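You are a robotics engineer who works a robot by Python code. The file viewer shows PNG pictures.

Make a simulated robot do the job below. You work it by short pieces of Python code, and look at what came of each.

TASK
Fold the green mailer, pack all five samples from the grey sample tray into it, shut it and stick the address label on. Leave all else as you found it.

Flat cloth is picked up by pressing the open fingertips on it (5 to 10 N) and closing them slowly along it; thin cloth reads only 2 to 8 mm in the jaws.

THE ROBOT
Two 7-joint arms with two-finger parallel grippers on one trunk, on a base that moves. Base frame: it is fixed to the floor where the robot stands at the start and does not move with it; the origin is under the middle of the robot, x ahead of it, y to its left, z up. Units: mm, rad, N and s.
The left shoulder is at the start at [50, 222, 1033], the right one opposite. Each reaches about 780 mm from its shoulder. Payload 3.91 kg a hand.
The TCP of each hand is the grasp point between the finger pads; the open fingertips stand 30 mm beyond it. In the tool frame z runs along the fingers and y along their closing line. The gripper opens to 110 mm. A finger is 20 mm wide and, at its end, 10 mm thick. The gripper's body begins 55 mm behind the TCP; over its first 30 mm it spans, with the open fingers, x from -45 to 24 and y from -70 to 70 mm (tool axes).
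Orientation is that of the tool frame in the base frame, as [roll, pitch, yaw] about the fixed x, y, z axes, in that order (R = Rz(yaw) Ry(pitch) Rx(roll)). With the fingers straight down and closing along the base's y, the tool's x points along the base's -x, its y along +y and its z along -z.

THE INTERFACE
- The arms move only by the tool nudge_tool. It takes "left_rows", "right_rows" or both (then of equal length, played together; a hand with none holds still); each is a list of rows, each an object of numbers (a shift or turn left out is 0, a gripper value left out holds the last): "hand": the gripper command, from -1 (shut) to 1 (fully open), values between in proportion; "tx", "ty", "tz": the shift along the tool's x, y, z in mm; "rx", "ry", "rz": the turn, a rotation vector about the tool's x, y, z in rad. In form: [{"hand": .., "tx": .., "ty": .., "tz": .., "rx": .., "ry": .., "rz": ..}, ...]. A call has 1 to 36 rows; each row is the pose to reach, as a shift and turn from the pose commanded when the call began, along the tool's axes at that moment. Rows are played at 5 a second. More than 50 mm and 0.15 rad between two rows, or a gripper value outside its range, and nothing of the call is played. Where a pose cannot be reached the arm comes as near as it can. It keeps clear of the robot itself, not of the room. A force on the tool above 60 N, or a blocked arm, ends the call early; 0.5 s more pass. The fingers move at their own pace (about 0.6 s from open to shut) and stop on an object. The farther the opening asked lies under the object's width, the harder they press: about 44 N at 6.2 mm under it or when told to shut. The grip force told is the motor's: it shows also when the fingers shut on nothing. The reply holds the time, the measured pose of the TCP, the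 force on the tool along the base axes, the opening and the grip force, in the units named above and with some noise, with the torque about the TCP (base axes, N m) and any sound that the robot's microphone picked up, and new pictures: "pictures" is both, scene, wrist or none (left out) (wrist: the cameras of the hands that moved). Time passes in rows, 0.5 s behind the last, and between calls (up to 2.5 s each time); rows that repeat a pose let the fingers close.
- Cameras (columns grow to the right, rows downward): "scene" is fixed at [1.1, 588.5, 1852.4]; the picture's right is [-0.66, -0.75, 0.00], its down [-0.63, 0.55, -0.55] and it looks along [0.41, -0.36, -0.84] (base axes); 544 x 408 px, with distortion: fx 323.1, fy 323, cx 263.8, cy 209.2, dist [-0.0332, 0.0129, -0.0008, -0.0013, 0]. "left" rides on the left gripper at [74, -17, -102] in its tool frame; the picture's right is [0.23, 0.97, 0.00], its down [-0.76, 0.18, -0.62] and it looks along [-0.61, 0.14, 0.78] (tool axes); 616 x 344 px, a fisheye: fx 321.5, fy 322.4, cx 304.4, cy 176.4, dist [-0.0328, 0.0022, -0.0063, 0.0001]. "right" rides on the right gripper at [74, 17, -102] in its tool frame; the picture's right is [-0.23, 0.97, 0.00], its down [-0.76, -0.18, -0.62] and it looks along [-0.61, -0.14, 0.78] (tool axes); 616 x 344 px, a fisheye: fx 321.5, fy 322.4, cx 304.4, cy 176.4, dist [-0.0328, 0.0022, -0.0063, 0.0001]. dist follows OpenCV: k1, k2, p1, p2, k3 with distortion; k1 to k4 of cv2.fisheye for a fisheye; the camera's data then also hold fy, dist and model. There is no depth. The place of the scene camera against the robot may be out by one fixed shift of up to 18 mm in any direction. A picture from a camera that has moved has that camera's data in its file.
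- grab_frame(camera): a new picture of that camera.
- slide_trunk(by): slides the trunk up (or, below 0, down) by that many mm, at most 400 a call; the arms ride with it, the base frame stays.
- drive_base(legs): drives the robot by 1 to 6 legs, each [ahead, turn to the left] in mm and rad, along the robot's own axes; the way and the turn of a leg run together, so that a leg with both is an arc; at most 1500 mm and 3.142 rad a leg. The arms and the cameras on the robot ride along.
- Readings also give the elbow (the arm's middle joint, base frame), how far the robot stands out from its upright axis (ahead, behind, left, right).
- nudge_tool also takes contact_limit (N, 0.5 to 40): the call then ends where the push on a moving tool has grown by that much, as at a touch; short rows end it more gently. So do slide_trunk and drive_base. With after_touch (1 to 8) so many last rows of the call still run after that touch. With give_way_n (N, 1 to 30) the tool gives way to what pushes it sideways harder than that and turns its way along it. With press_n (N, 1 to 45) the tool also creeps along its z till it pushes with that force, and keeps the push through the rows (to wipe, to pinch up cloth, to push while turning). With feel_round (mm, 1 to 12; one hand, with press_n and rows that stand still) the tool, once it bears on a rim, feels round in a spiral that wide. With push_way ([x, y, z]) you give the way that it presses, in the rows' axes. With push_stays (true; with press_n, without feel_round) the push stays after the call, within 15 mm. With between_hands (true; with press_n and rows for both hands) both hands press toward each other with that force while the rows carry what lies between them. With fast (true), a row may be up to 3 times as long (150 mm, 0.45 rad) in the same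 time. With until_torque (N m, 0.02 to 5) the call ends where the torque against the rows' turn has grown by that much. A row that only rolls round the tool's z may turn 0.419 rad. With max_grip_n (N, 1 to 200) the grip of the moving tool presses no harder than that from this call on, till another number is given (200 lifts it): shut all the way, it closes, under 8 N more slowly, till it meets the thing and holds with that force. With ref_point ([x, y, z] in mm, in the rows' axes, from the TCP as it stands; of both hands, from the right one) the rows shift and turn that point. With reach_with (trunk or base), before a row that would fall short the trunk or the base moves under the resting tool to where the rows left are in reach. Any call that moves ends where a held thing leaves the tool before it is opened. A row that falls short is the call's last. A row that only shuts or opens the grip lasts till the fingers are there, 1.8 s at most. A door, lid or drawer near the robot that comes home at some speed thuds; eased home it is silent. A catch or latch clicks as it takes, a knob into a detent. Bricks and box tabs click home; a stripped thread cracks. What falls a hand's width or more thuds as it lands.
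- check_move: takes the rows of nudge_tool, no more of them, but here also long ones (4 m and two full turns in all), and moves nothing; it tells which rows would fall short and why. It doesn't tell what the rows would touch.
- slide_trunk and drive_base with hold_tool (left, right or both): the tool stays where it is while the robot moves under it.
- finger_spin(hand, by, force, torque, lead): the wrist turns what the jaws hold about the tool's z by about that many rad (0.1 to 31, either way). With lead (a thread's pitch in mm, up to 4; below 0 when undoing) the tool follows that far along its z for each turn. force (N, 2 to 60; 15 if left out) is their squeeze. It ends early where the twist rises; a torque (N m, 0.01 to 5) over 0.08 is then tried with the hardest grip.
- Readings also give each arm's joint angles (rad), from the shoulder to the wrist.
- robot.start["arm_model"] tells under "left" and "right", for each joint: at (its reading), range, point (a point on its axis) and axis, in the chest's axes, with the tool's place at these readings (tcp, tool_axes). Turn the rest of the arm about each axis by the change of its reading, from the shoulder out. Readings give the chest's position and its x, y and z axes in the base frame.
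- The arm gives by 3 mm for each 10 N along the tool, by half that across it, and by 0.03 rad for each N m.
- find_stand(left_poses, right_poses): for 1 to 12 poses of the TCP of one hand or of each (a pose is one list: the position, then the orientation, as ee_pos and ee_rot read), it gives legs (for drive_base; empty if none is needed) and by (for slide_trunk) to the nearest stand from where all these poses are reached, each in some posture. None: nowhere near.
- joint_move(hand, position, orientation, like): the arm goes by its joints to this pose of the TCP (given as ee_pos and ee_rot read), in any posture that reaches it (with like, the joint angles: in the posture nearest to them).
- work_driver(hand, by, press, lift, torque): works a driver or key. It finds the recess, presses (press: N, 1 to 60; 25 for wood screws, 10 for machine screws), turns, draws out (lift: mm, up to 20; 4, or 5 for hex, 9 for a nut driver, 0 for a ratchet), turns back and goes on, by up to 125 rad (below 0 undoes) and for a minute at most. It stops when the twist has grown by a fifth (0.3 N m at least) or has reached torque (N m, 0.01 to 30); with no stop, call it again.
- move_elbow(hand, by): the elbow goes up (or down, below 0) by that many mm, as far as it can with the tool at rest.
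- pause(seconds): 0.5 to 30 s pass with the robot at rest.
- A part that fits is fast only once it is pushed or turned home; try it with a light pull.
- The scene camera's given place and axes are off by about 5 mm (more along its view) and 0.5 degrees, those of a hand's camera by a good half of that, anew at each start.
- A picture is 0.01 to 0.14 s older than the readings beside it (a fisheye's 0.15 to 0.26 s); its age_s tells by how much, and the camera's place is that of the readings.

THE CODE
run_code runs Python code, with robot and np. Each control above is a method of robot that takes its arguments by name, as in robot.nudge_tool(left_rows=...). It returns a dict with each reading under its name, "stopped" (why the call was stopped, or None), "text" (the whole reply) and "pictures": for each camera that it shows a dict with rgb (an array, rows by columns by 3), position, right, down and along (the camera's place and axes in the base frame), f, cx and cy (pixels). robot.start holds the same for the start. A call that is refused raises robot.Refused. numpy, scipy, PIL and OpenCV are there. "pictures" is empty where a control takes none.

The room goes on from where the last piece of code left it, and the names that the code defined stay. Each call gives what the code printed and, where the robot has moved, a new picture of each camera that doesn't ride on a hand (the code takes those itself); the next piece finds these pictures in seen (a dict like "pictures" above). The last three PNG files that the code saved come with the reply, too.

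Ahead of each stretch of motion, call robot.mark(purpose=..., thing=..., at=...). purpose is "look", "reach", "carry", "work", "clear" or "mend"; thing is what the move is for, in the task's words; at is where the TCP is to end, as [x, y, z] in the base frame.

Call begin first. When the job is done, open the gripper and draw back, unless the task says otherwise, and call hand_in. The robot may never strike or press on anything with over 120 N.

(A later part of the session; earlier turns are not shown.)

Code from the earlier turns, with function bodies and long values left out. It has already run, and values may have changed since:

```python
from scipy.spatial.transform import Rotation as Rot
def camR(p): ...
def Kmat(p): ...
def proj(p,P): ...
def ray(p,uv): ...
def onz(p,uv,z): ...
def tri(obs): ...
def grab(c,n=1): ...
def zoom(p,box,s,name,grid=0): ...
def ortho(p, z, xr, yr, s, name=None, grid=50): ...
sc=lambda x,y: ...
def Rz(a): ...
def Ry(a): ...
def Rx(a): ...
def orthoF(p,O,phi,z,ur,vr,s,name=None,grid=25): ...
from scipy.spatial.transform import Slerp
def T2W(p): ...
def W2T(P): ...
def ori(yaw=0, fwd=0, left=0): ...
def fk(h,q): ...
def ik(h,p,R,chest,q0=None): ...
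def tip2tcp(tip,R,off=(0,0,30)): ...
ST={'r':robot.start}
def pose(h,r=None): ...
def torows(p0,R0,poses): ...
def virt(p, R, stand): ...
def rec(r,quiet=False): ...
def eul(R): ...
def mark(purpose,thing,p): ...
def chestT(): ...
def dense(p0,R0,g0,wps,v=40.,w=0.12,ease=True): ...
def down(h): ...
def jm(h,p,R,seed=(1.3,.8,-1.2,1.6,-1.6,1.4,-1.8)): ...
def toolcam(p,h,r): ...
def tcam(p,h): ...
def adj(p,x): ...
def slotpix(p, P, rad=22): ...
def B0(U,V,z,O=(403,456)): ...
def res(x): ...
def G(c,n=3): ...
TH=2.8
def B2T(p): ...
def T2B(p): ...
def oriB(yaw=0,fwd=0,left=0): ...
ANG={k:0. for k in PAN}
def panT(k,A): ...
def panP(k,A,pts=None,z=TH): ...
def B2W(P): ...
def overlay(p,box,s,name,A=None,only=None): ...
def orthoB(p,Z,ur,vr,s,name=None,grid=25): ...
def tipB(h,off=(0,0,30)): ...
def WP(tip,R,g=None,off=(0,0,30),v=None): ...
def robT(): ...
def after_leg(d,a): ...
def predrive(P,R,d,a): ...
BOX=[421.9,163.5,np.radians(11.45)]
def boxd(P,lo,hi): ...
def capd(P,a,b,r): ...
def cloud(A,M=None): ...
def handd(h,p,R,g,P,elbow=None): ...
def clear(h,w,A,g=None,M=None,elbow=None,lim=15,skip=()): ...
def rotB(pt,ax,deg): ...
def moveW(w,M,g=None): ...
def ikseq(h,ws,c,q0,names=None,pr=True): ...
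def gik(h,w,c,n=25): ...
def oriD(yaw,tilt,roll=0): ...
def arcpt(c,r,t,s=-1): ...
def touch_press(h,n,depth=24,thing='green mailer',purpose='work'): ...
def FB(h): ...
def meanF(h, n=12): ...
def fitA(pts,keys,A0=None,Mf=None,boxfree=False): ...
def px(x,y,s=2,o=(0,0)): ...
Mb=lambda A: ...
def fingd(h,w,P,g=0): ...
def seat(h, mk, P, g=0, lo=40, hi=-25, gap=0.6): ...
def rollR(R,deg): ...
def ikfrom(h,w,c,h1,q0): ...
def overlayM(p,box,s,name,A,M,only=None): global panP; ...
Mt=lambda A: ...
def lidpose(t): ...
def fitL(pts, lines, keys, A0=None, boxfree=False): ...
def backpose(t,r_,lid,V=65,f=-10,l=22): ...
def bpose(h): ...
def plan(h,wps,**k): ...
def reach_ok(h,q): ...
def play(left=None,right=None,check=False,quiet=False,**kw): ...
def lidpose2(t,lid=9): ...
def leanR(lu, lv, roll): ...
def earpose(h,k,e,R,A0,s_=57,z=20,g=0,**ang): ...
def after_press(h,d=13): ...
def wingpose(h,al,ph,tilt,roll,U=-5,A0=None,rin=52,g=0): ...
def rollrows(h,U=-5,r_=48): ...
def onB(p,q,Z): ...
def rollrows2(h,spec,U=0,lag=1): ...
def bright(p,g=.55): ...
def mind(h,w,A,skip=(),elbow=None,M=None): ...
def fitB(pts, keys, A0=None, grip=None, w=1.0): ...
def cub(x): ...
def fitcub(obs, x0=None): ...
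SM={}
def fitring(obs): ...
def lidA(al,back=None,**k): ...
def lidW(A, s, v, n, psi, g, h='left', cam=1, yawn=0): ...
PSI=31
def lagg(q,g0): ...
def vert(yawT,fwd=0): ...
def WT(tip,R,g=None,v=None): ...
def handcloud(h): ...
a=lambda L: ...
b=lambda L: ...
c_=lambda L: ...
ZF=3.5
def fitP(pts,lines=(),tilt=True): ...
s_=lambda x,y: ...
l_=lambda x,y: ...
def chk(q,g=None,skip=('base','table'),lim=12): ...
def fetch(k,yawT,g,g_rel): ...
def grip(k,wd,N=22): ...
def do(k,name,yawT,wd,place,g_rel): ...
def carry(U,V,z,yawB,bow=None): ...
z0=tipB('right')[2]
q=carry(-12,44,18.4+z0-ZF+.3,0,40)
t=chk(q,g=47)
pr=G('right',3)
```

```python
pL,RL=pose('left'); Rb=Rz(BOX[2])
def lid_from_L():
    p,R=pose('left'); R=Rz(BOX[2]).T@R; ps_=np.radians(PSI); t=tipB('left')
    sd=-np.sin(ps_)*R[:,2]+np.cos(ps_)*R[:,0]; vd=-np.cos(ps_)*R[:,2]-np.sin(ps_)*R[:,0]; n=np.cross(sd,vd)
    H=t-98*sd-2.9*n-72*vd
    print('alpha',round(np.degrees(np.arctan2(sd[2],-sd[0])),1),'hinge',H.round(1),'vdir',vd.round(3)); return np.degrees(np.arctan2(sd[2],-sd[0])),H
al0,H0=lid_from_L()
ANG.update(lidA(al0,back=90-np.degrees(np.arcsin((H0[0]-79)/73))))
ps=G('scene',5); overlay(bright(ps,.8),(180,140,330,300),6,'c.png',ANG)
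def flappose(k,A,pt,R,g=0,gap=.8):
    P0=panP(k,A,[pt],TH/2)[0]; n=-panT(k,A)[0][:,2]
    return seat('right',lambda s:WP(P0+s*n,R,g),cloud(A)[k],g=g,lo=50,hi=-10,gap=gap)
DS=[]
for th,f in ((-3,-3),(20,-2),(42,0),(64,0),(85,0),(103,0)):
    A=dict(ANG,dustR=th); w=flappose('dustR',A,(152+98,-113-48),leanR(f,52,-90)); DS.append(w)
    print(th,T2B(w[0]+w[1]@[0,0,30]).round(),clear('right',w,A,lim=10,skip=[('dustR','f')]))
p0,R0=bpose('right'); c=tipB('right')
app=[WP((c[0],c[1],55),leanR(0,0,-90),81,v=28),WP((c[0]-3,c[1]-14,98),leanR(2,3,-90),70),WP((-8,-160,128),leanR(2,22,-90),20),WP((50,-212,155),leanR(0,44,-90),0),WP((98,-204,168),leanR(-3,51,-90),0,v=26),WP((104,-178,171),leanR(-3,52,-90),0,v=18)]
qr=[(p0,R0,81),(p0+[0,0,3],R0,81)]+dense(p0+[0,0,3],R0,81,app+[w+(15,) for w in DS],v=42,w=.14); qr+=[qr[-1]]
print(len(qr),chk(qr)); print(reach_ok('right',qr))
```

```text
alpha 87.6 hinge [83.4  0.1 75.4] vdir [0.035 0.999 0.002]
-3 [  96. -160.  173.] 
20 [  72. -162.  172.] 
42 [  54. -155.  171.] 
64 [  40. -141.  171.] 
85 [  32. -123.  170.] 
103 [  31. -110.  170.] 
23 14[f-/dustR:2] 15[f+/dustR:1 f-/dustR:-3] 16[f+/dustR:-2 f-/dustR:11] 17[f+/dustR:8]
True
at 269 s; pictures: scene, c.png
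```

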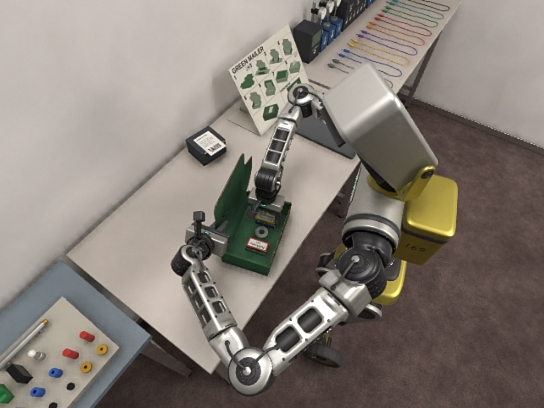

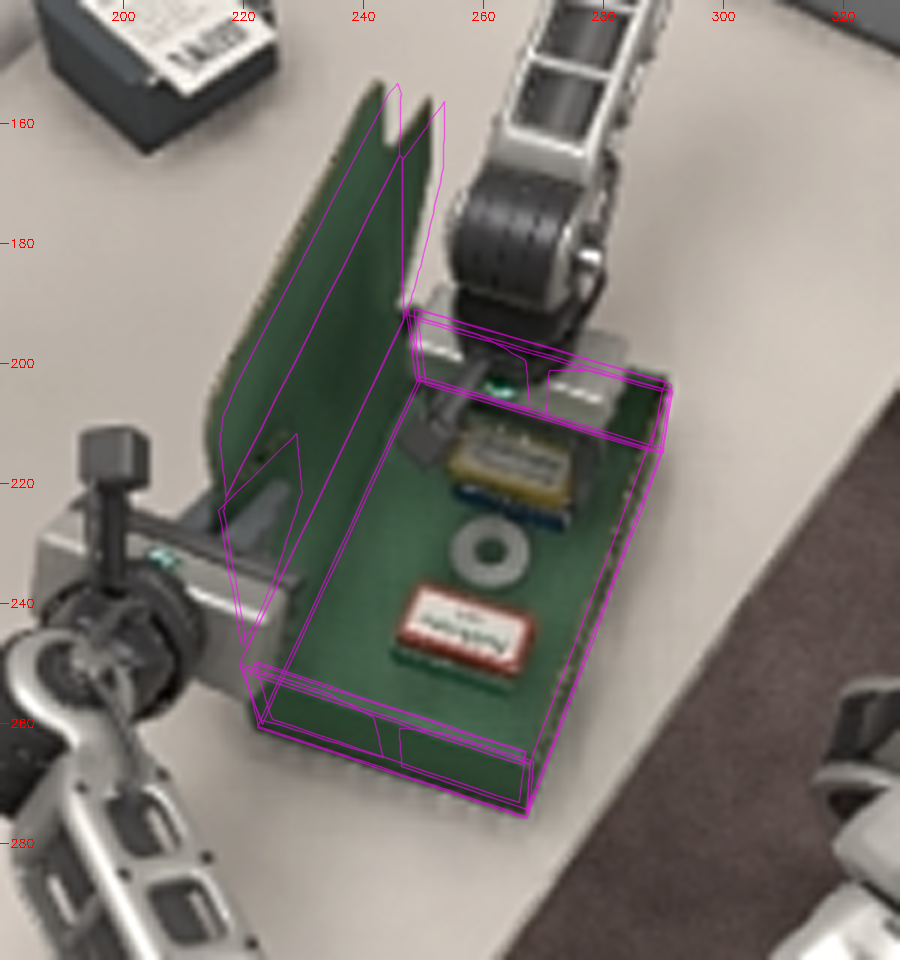

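```python
o=(180,140)
A,_=fitL([(ps,'dustR',(277,-177),px(430,98,6,o)),(ps,'tuck',(367,-104),px(380,80,6,o)),(ps,'lid',(303,-111),px(388,146,6,o)),(ps,'lid',(303,111),px(208,470,6,o))][:3],[],['lid'],dict(ANG,back=85))
ANG.update(A); print('alpha',180-ANG['back']-ANG['lid'])
DS=[]
for th,f in ((-3,-3),(20,-2),(42,0),(64,0),(85,0),(104,0)):
    DS.append(flappose('dustR',dict(ANG,dustR=th),(152+98,-113-46),leanR(f,52,-90)))
app=[WP((c[0],c[1],55),leanR(0,0,-90),81,v=28),WP((c[0]-3,c[1]-14,98),leanR(2,3,-90),70),WP((-8,-160,128),leanR(2,22,-90),20),WP((52,-212,155),leanR(0,44,-90),0),WP((104,-204,168),leanR(-3,51,-90),0,v=26),WP((111,-178,171),leanR(-3,52,-90),0,v=18)]
qr=[(p0,R0,81),(p0+[0,0,3],R0,81)]+dense(p0+[0,0,3],R0,81,app+[w+(14,) for w in DS],v=42,w=.14); qr+=[qr[-1]]
t=chk(qr); print(len(qr),t)
pl0,Rl0=bpose('left'); ql=[(pl0-[0,0,d],Rl0,0) for d in (1,2,3)]
if 'body' not in t and reach_ok('right',qr):
    mark('work','right dust flap of the green mailer',qr[-1][0])
    play(left=ql,right=qr,max_grip_n=200); print(tipB('right'),FB('right'),FB('left')); lid_from_L()
    ANG['dustR']=104
    pr=G('right',3); overlay(bright(pr,.7),(0,0,616,344),2,'a.png',ANG,['back','outR','spR','lid','dustR'])
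    ps=G('scene',5); overlay(bright(ps,.8),(180,140,330,300),6,'c.png',ANG)
```

```text
{'lid': 5.6} box [458.1 138.   15.1] res [ 0.5 -0.2 -0.2 -0.5 -0.2  1. ]
alpha 89.42321412748889
24 14[f-/dustR:8] 15[f+/dustR:11 f-/dustR:-3] 16[f+/dustR:-3 f-/dustR:2] 17[f+/dustR:-1] 18[f+/dustR:11]
t 273.6 stopped: None
  left tip [513.3 229.2 170.2] z [ 0.2  -0.83 -0.51] F [-3.1  1.8 -0.7] gap 8.1 43.9 q [ 1.08  1.04 -1.17  1.76 -0.9   1.03 -1.22]
  right tip [524.1  41.  171.7] z [-0.2   0.76 -0.62] F [ 2.9 -3.8 -0.7] gap 0.0 32.1 q [ 1.46  1.02 -1.59  1.98 -1.    0.81 -0.93]
  > left joints allow a turn about the tool's z of: [1.92, -4.887]
  > right joints allow a turn about the tool's z of: [4.712, -2.094]
  > stops so far: 1, the hardest at 62 N
[  38.43  -110.819  171.699] [ 1.802 -4.409 -0.7  ] [-2.5    2.511 -0.7  ]
alpha 87.7 hinge [80.1  1.2 72.5] vdir [ 0.054  0.999 -0.002]
at 274 s; pictures: scene, a.png, c.png
```

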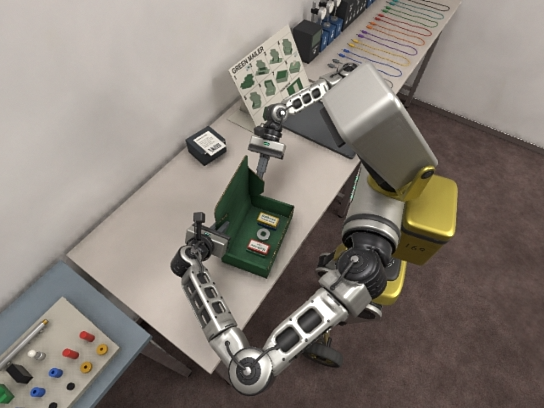

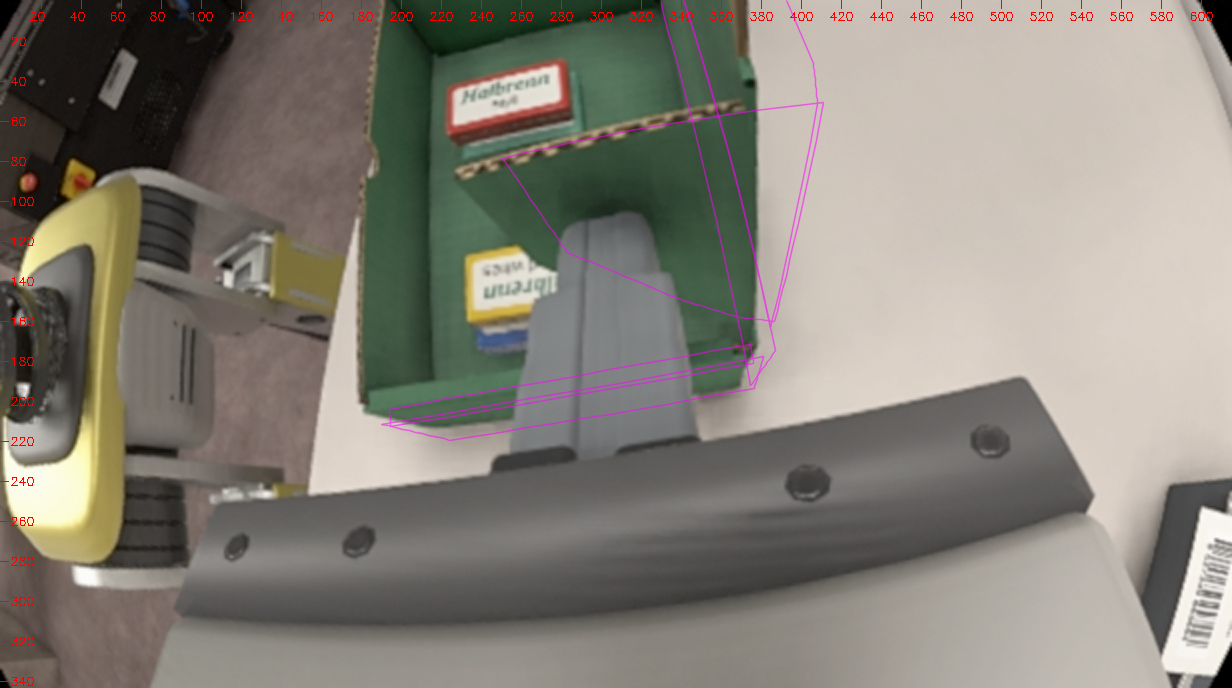

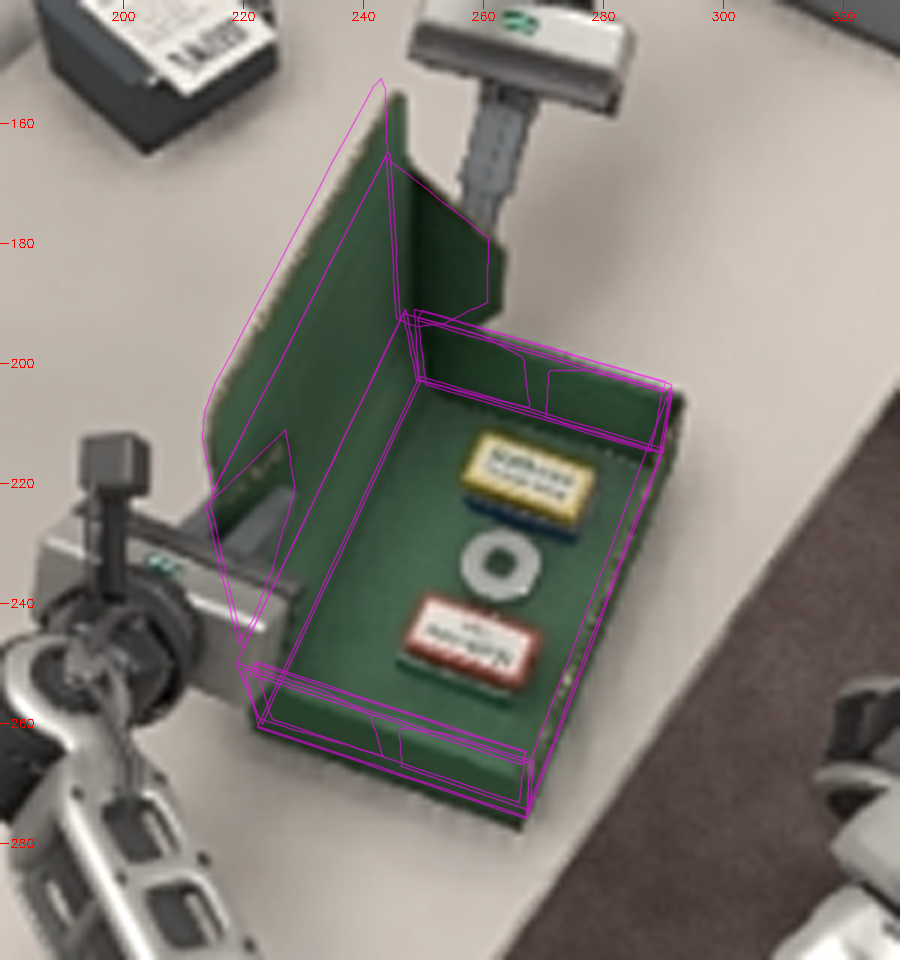

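```python
pr=G('right',5); ps=G('scene',8); pl=G('left',4)
zoom(bright(ps,.75),(205,148,300,285),8,'a.png',5); zoom(bright(pr,.7),(170,0,400,230),5,'b.png',10)
```

```text
at 274 s; pictures: a.png, b.png
```

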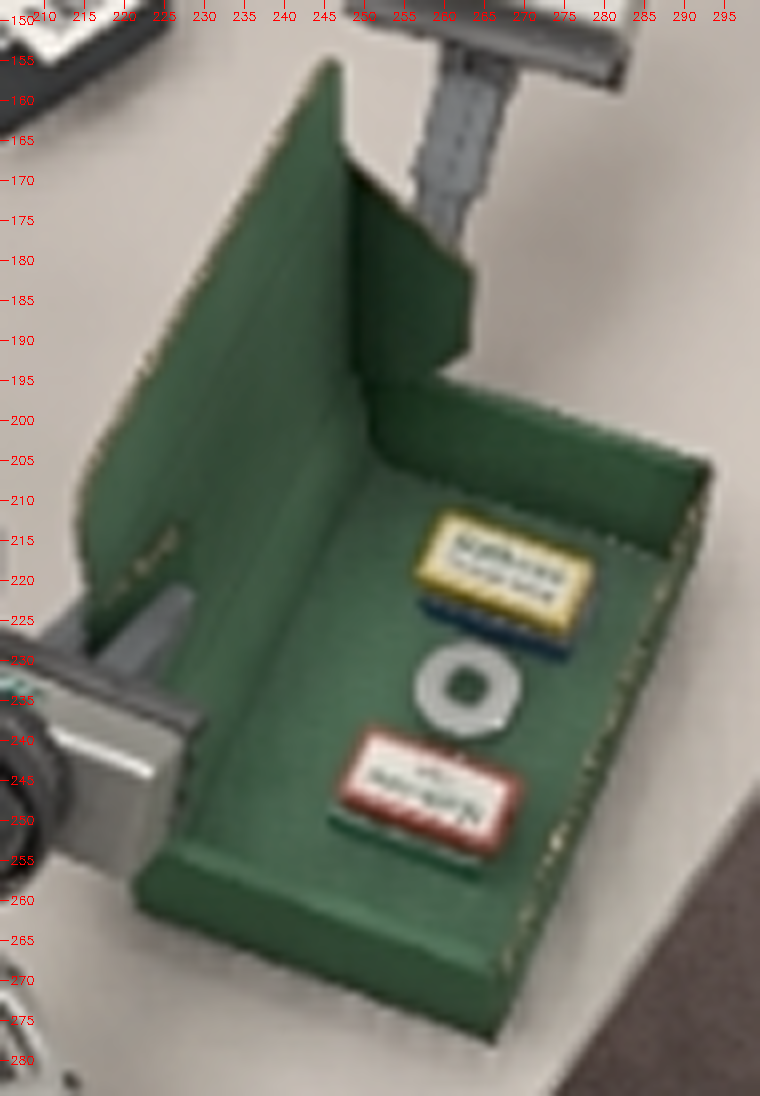

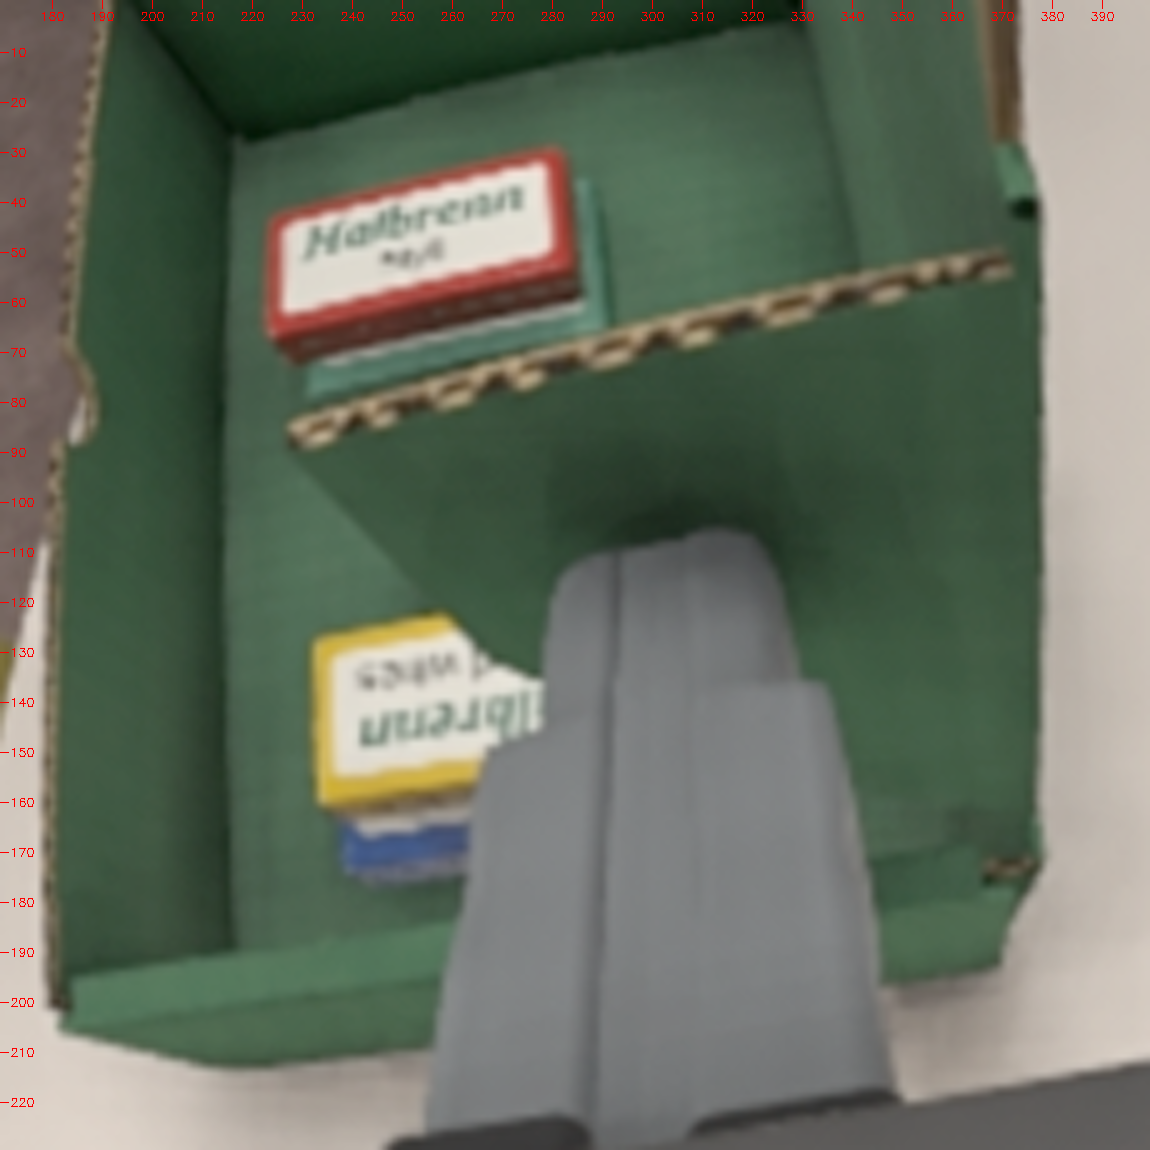

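```python
s_=lambda x,y:px(x,y,8,(205,148)); r_=lambda x,y:px(x,y,5,(170,0))
SP=[(ps,(-79,126.2,1),s_(495,1045)),(ps,(79,126.2,1),s_(138,908)),(ps,(-79,-126.2,75),s_(712,463)),(ps,(77.7,-116.2,3.4),s_(380,460))]
RP=[(pr,(-77.7,116.2,3.4),r_(237,140)),(pr,(-79,-126.2,75),r_(57,1030)),(pr,(79,-126.2,1),r_(1000,965)),(pr,(77.7,116.2,3.4),r_(800,20))]
fitP(SP); fitP(RP); B1,tl=fitP(SP+RP); B1,_=fitP(SP+RP,tilt=False); BOX[:]=B1
A,_=fitL([(ps,'dustR',(277,-177),s_(472,268)),(ps,'dustR',(220,-177),s_(468,350)),(ps,'tuck',(367,-104),s_(333,57)),(pr,'dustR',(277,-177),r_(288,438)),(pr,'dustR',(298,-113),r_(1025,258)),(pr,'back',(152,-122),r_(1035,865))],[],['back','lid','dustR'])
ANG.update(A); print('alpha',180-ANG['back']-ANG['lid'],tipB('left'),tipB('right')); lid_from_L()
overlay(bright(ps,.8),(180,140,330,300),6,'c.png',ANG)
```

```text
box [451.2 140.9  12.2] tilt 1.1 res [-0.4  0.1  0.2  0.2  0.4 -0.3 -0.3 -0. ]
box [453.5 143.7  13.3] tilt 0.8 res [-1.7  1.6  0.9 -1.4 -0.5  0.5  1.4  0.1]
box [453.3 143.5  13.2] tilt 0.6 res [-0.6  0.4 -0.3  1.  -0.8 -0.3 -1.9  0.3 -1.7  1.8  0.5 -1.2 -0.9  0.9  1.4  0.3]
box [453.2 143.7  13.2] tilt 0.0 res [-0.6  0.7 -0.4  1.1 -0.7  0.1 -1.8  0.3 -1.2  2.4  0.6 -1.1 -1.   0.7  1.4  0.2]
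{'back': 84.8, 'lid': 7.8, 'dustR': 99.2} box [453.2 143.7  13.2] res [ 0.8 -0.5  0.5 -0.2  0.5  0.1 -0.5 -0.3 -0.3 -4.1  1.  -1.6]
alpha 87.40079599501588 [ 78.005  69.564 170.204] [  45.572 -116.125  171.699]
alpha 87.7 hinge [83.5 -2.7 72.5] vdir [ 0.02   1.    -0.002]
at 274 s; pictures: c.png
```

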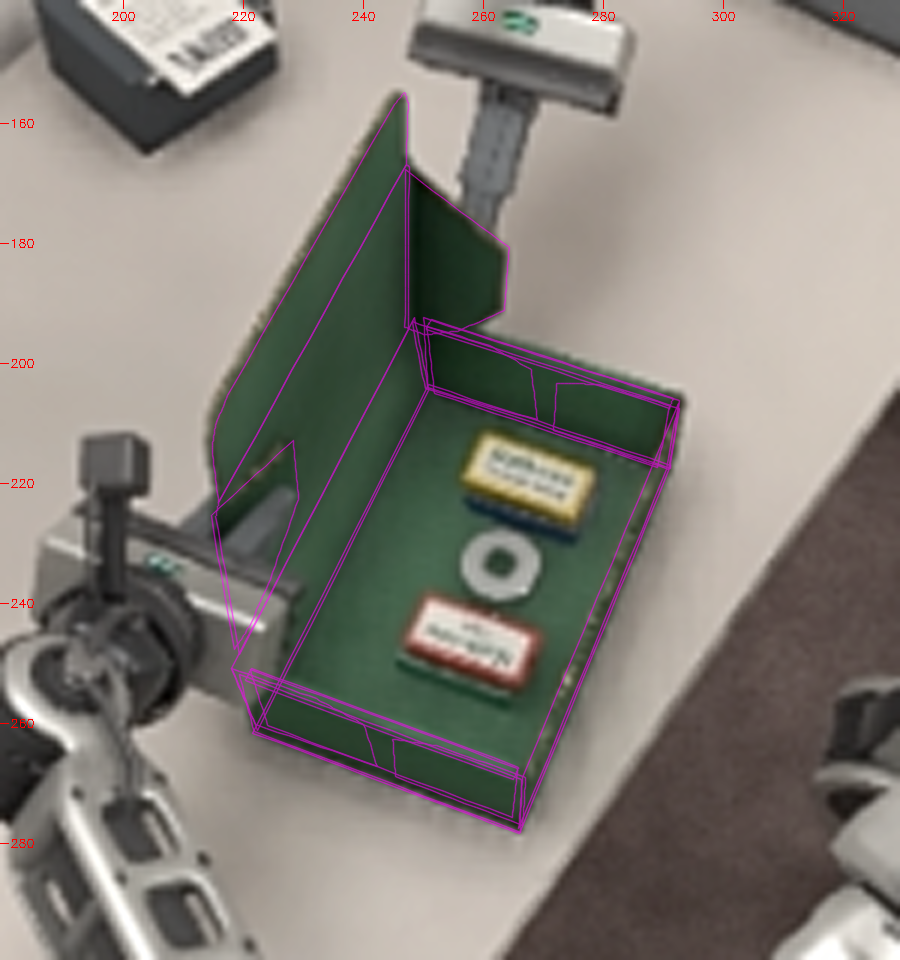

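```python
nb=B2T([-.5,-.8,0]); BOX[0],BOX[1]=nb[0],nb[1]; BOX[2]=np.radians(13.0)
HG=np.array([85.,0,75.]); AL0=87.4
wL=bpose('left')+(0,); pR,RR=bpose('right'); print(T2B(pR+RR@[0,0,30]),tipB('right'),T2B(wL[0]+wL[1]@[0,0,30]),tipB('left'))
def Lat(al,dU=0): 
    w=moveW(wL,rotB(HG,(0,-1,0),AL0-al)); return (w[0]+Rz(BOX[2])@[dU,0,0],w[1],0)
cp=T2B(pR+RR@[0,0,30])+[0,6.2,7.9]
def Rat(al):
    M=rotB(HG,(0,-1,0),AL0-al); f=min((AL0-al)/10,1); return WP(M[0]@cp+M[1]-[0,6.2,7.9]+[0,2.5*f,0],RR,0)
als=[86,83,79,74,69,64,59,54,49,44,40,37,35]
ql=[Lat(a_) for a_ in als]; qr=[Rat(a_) for a_ in als]
print([clear('right',w,lidA(a_,dustR=101),lim=8,skip=[('dustR','f')]) for w,a_ in zip(qr,als)])
print([clear('left',w,lidA(a_,dustR=101),lim=8,skip=[('dustL','f'),('lid','f')]) for w,a_ in zip(ql,als)])
ok=reach_ok('right',qr) and reach_ok('left',ql+[Lat(a_) for a_ in (30,25,20)])
if ok:
    mark('work','lid of the green mailer',ql[-1][0])
    play(left=ql,right=qr); print(FB('left'),FB('right'),ST['r']['left_wrist_torque']); lid_from_L()
    ANG.update(lidA(35,dustR=101))
    pr=G('right',4); overlay(bright(pr,.7),(0,0,616,344),2,'a.png',ANG,['back','outR','spR','lid','dustR','front'])
    pl=G('left',4); overlay(bright(pl,.7),(0,0,616,344),2,'b.png',ANG,['back','outL','spL','lid','front','tuck'])
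    ps=G('scene',6); overlay(bright(ps,.8),(190,160,330,300),7,'c.png',ANG)
```

```text
[  45.966 -113.044  171.651] [  46.424 -115.184  171.699] [ 80.217  69.061 170.403] [ 78.29   70.604 170.204]
['', '', '', '', '', '', '', '', '', '', '', '', '']
['', '', '', '', '', '', '', '', '', '', '', '', '']
t 276.7 stopped: None
  left tip [442.7 215.1 130. ] z [ 0.61 -0.73 -0.31] F [0.8 1.  1.4] gap 8.2 43.9 q [ 0.33  1.36 -0.89  2.26 -0.72  0.23 -2.47]
  right tip [456.8  28.1  99.8] z [-0.2   0.76 -0.62] F [ 0.2 -2.5  0.2] gap 0.0 32.5 q [ 1.3   1.1  -1.71  2.17 -1.21  0.6  -0.9 ]
  > left joints allow a turn about the tool's z of: [1.047, -6.283]
  > right joints allow a turn about the tool's z of: [4.712, -2.094]
  > stops so far: 1, the hardest at 62 N
[0.985 0.848 1.4  ] [-0.361 -2.504  0.2  ] [0.45, 0.32, 0.01]
alpha 35.2 hinge [88.6  2.2 74.8] vdir [-0.008  1.     0.015]
at 277 s; pictures: scene, a.png, b.png, c.png
```

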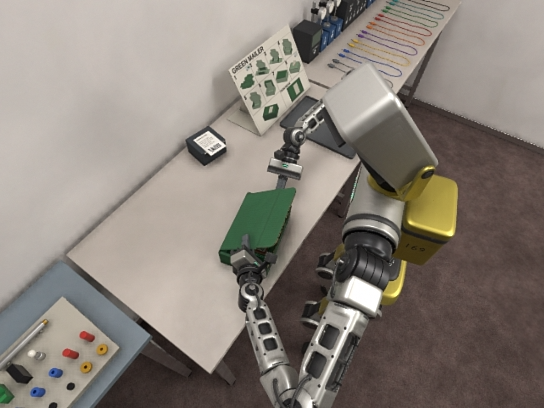

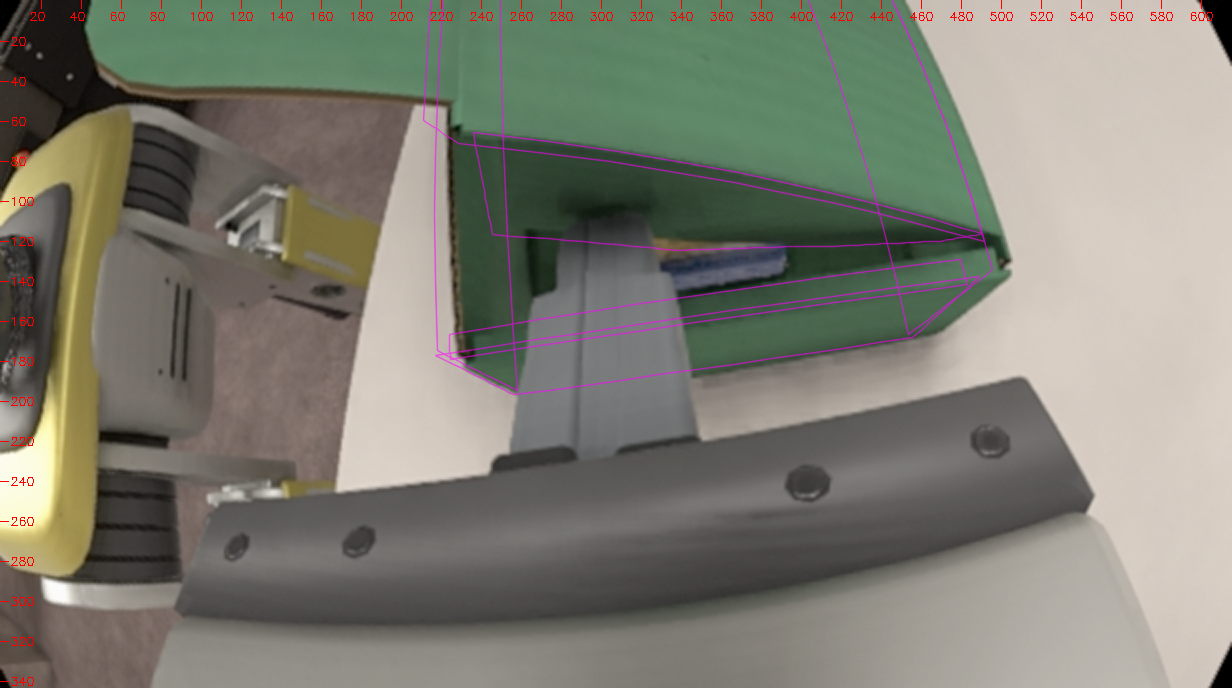

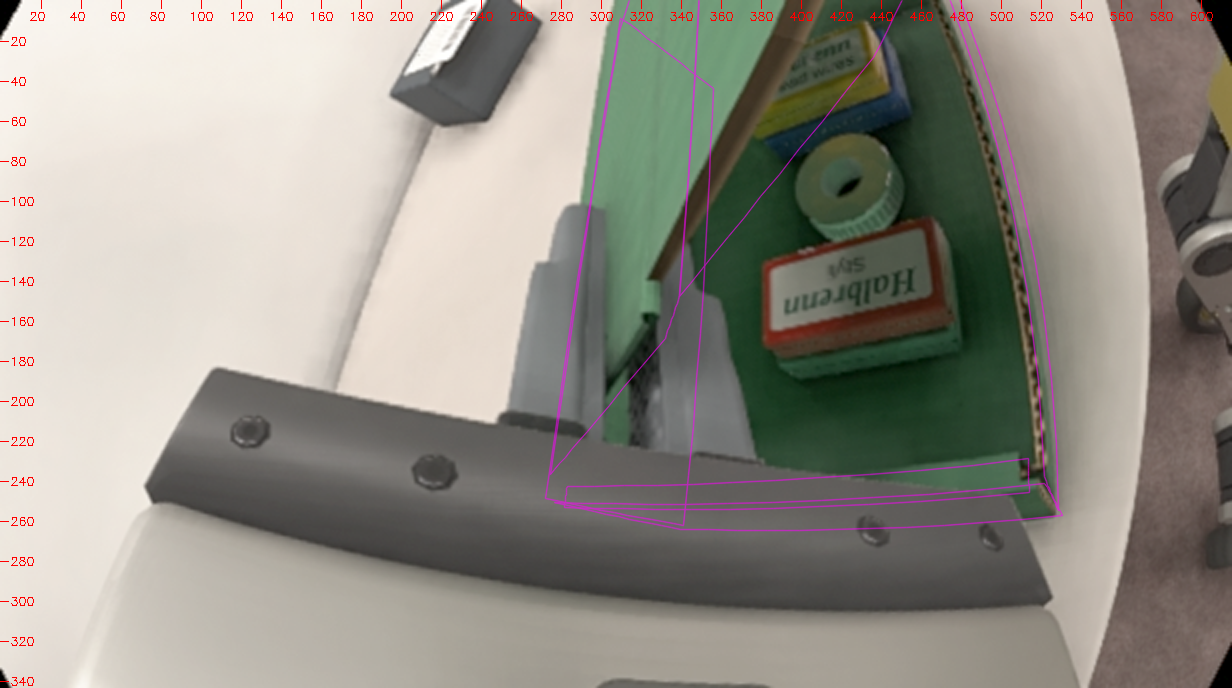

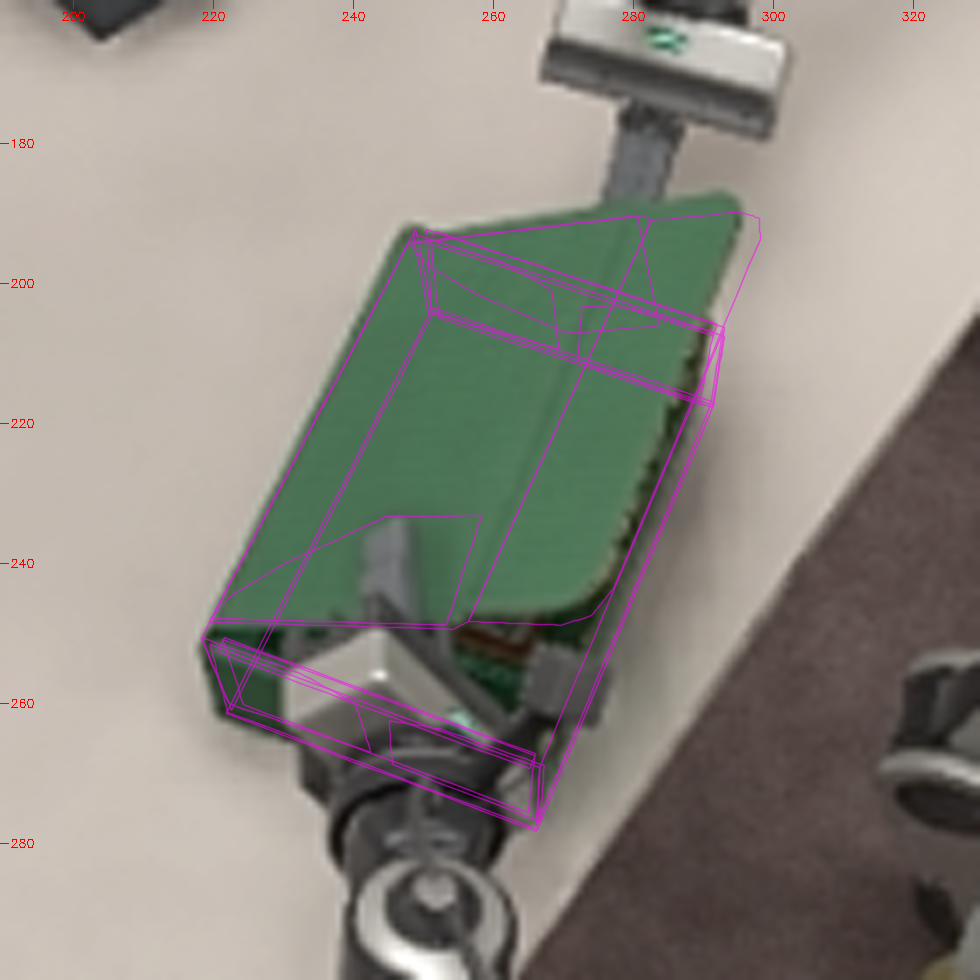

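```python
zoom(bright(pr,.6),(210,30,520,210),4,'a.png',10); zoom(bright(ps,.7),(210,180,305,275),10,'c.png',5); zoom(bright(pl,.6),(440,180,560,280),6,'b.png',10)
```

```text
at 277 s; pictures: a.png, c.png, b.png
```

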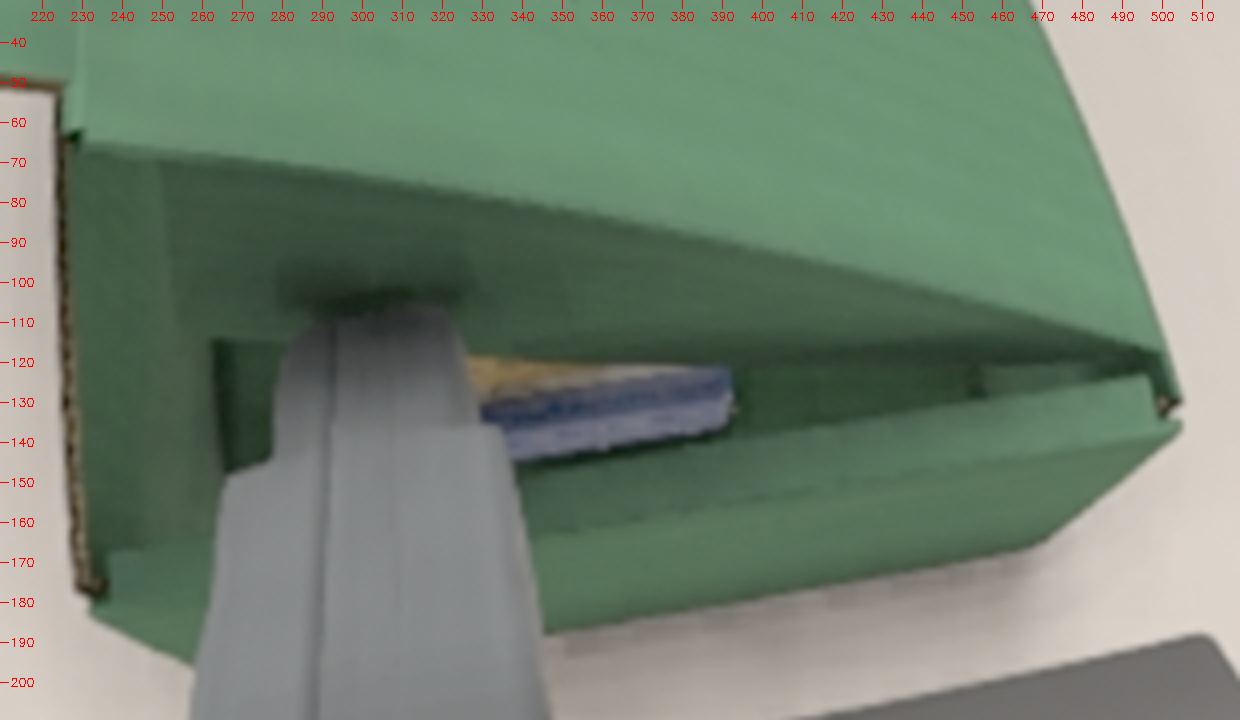

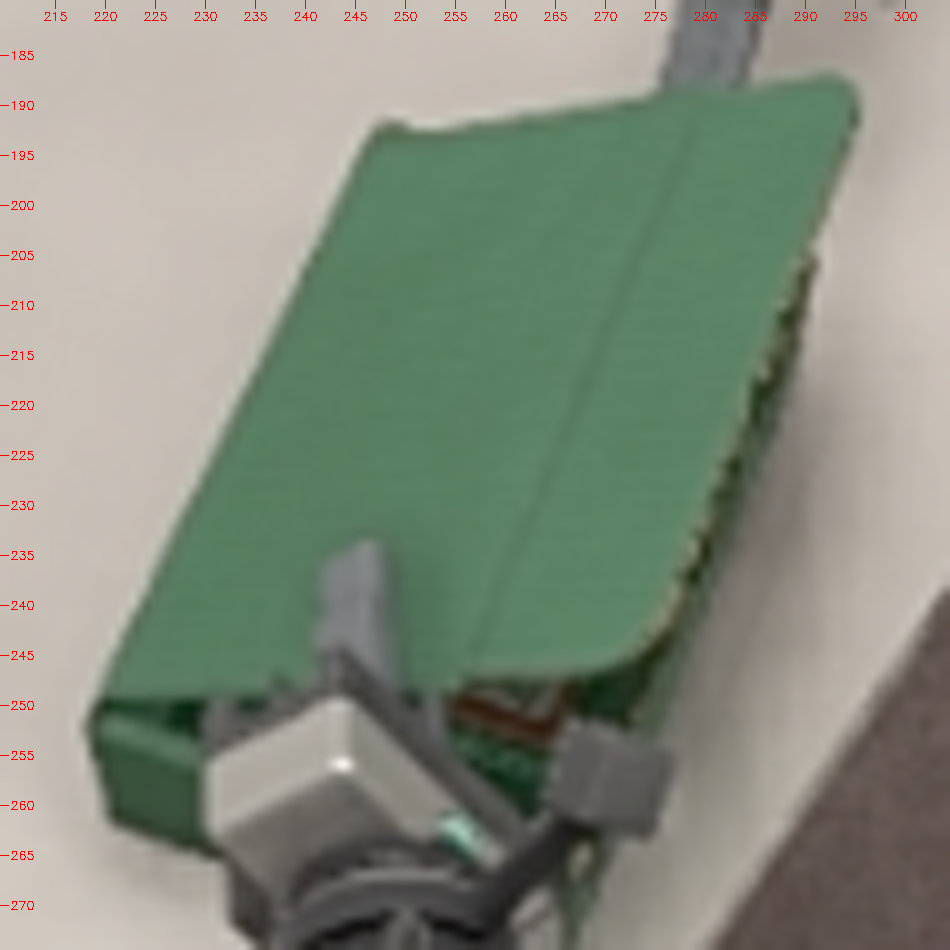

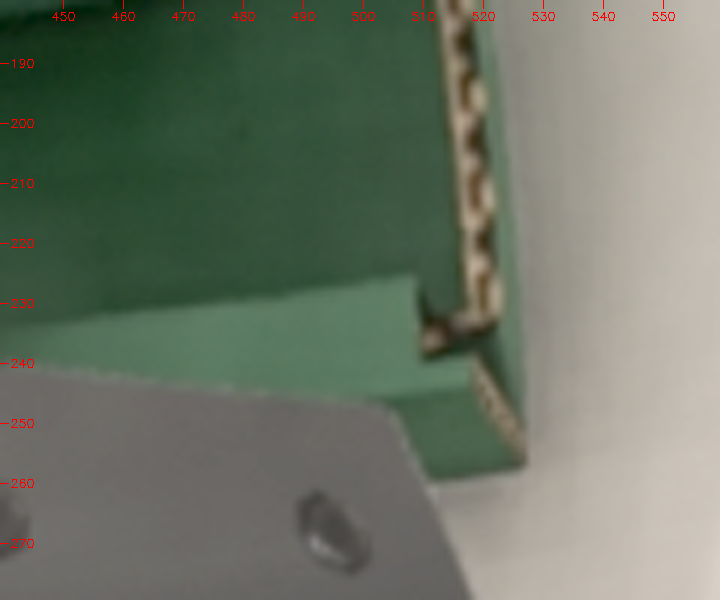

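```python
s_=lambda x,y:px(x,y,10,(210,180)); r_=lambda x,y:px(x,y,4,(210,30)); l_=lambda x,y:px(x,y,6,(440,180))
PP=[(pr,(-79,-126.2,75),r_(88,612)),(pr,(79,-126.2,75),r_(1185,425)),(pr,(79,-126.2,1),r_(1040,545)),(pl,(-79,126.2,1),l_(527,465)),(pl,(-79,126.2,75),l_(473,375)),(ps,(79,126.2,1),s_(110,822)),(ps,(-79,-126.2,75),s_(818,258)),(ps,(79,-126.2,75),s_(385,122))]
fitP(PP); B1,_=fitP(PP,tilt=False); BOX[:]=B1
A,_=fitL([(pr,'lid',(300,-113),r_(82,148)),(pr,'back',(152,-122),r_(1178,400)),(ps,'tuck',(367,-104),s_(845,78)),(ps,'lid',(306,109),s_(470,677)),(ps,'lid',(306,-109),s_(700,88)),(ps,'tuck',(367,104),s_(640,652))],[],['back','lid','tuck'])
ANG.update(A); print('alpha',180-ANG['back']-ANG['lid'],tipB('left'),tipB('right')); lid_from_L()
overlay(bright(ps,.8),(190,160,330,300),7,'c.png',ANG)
```

```text
box [459.2 144.3  14.9] tilt -0.3 res [ 2.2  0.6 -2.2 -0.8 -2.4  0.4 -0.1  0.4 -0.8 -0.7  0.1  0.6 -0.8 -1.2 -0.3 -0.4]
box [459.  144.3  14.9] tilt 0.0 res [ 2.   0.2 -1.9 -0.9 -2.7  0.4  0.2  0.2 -1.2 -0.9  0.2  0.6 -0.8 -1.4 -0.4 -0.4]
{'back': 91.7, 'lid': 52.3, 'tuck': -8.4} box [459.  144.3  14.9] res [ 4.1  1.3 -6.7 -0.4  1.5 -0.7  1.4  0.5  2.2  1.5 -0.1 -0.6]
alpha 35.96697052906686 [  2.447  72.582 130.012] [ -31.923 -111.714   99.794]
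alpha 35.2 hinge [82.4 -0.6 74.8] vdir [0.025 1.    0.015]
at 277 s; pictures: c.png
```

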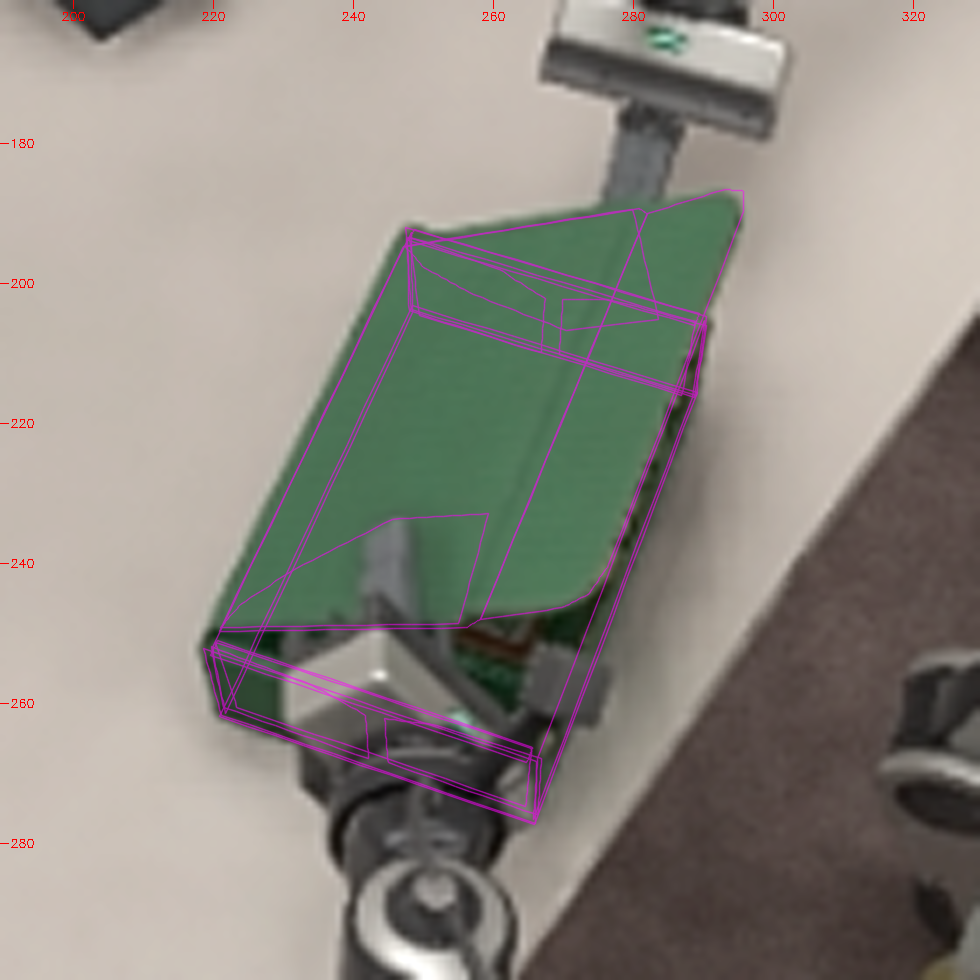

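```python
ANG.update(lidA(37,back=88.5,tuck=-4,dustR=89)); LC=handcloud('left')
TK=[]
for th,f in ((-8,0),(15,0),(40,2),(65,8),(88,15),(102,19),(111,21)):
    A=dict(ANG,tuck=th); w=flappose('tuck',A,(306+(44 if th<80 else 40),22),leanR(f,0,0)); TK.append(w)
    print(th,T2B(w[0]+w[1]@[0,0,30]).round(),clear('right',w,A,lim=10,skip=[('tuck','f')]))
app=[WP((-33,-134,112),leanR(0,50,-86),0,v=18),WP((-42,-146,165),leanR(0,38,-66),0),WP((-55,-108,222),leanR(0,20,-38),0),WP((-62,-25,232),leanR(0,5,-10),0),WP((-62,20,222),leanR(0,0,0),0,v=28)]
qr=plan('right',app+[w+(14,) for w in TK],v=40,w=.14); qr+=[qr[-1]]
print(len(qr),chk(qr,skip=('base','table',('tuck','f')))); print([clear('right',w,ANG,lim=10) for w in qr[:15]]); print(reach_ok('right',qr))
```

```text
-8 [-70.  22. 201.] 
15 [-82.  22. 186.] 
40 [-86.  22. 165.] 
65 [-82.  22. 149.] 
88 [-70.  22. 138.] 
102 [-63.  22. 133.] 
111 [-58.  22. 130.] 
24 0[f+/dustR:3 f-/dustR:4] 21[body/tuck:5] 22[body/tuck:-2] 23[body/tuck:-2]
['f+/dustR:3 f-/dustR:4', '', '', '', '', '', '', '', '', '', '', '', '', '', '']
True
at 277 s; pictures: scene
```

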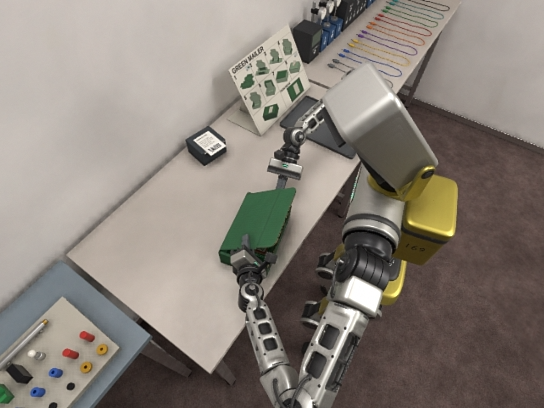

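```python
mark('work','tuck flap of the green mailer',qr[-1][0])
play(right=qr); print(tipB('right'),FB('right'),FB('left'),ST['r']['left_wrist_torque']); lid_from_L()
ANG['tuck']=110
pr=G('right',4); overlay(bright(pr,.7),(0,0,616,344),2,'a.png',ANG,['lid','tuck','front','outL','outR'])
pl=G('left',4); overlay(bright(pl,.7),(0,0,616,344),2,'b.png',ANG,['outL','spL','lid','front','tuck'])
ps=G('scene',6); overlay(bright(ps,.8),(190,160,330,300),7,'c.png',ANG)
```

```text
t 282.0 stopped: None
  left tip [444.7 215.9 129.1] z [ 0.62 -0.72 -0.31] F [ 6.2  1.4 -3.8] gap 8.1 44.0 q [ 0.34  1.36 -0.89  2.26 -0.72  0.22 -2.46]
  right tip [392.4 151.  130.5] z [ 0.34  0.09 -0.94] F [-6.5 -1.1  2.9] gap 0.0 32.9 q [ 1.92 -0.09 -1.83  2.04 -1.71  1.34 -1.  ]
  > right joints allow a turn about the tool's z of: [4.189, -1.92]
  > stops so far: 1, the hardest at 62 N
[-62.622  23.559 130.523] [-6.601  0.63   2.9  ] [ 6.345 -0.263 -3.8  ] [0.41, 0.25, 0.31]
alpha 35.2 hinge [85.6  0.7 74. ] vdir [0.01  1.    0.012]
at 282 s; pictures: scene, a.png, b.png, c.png
```

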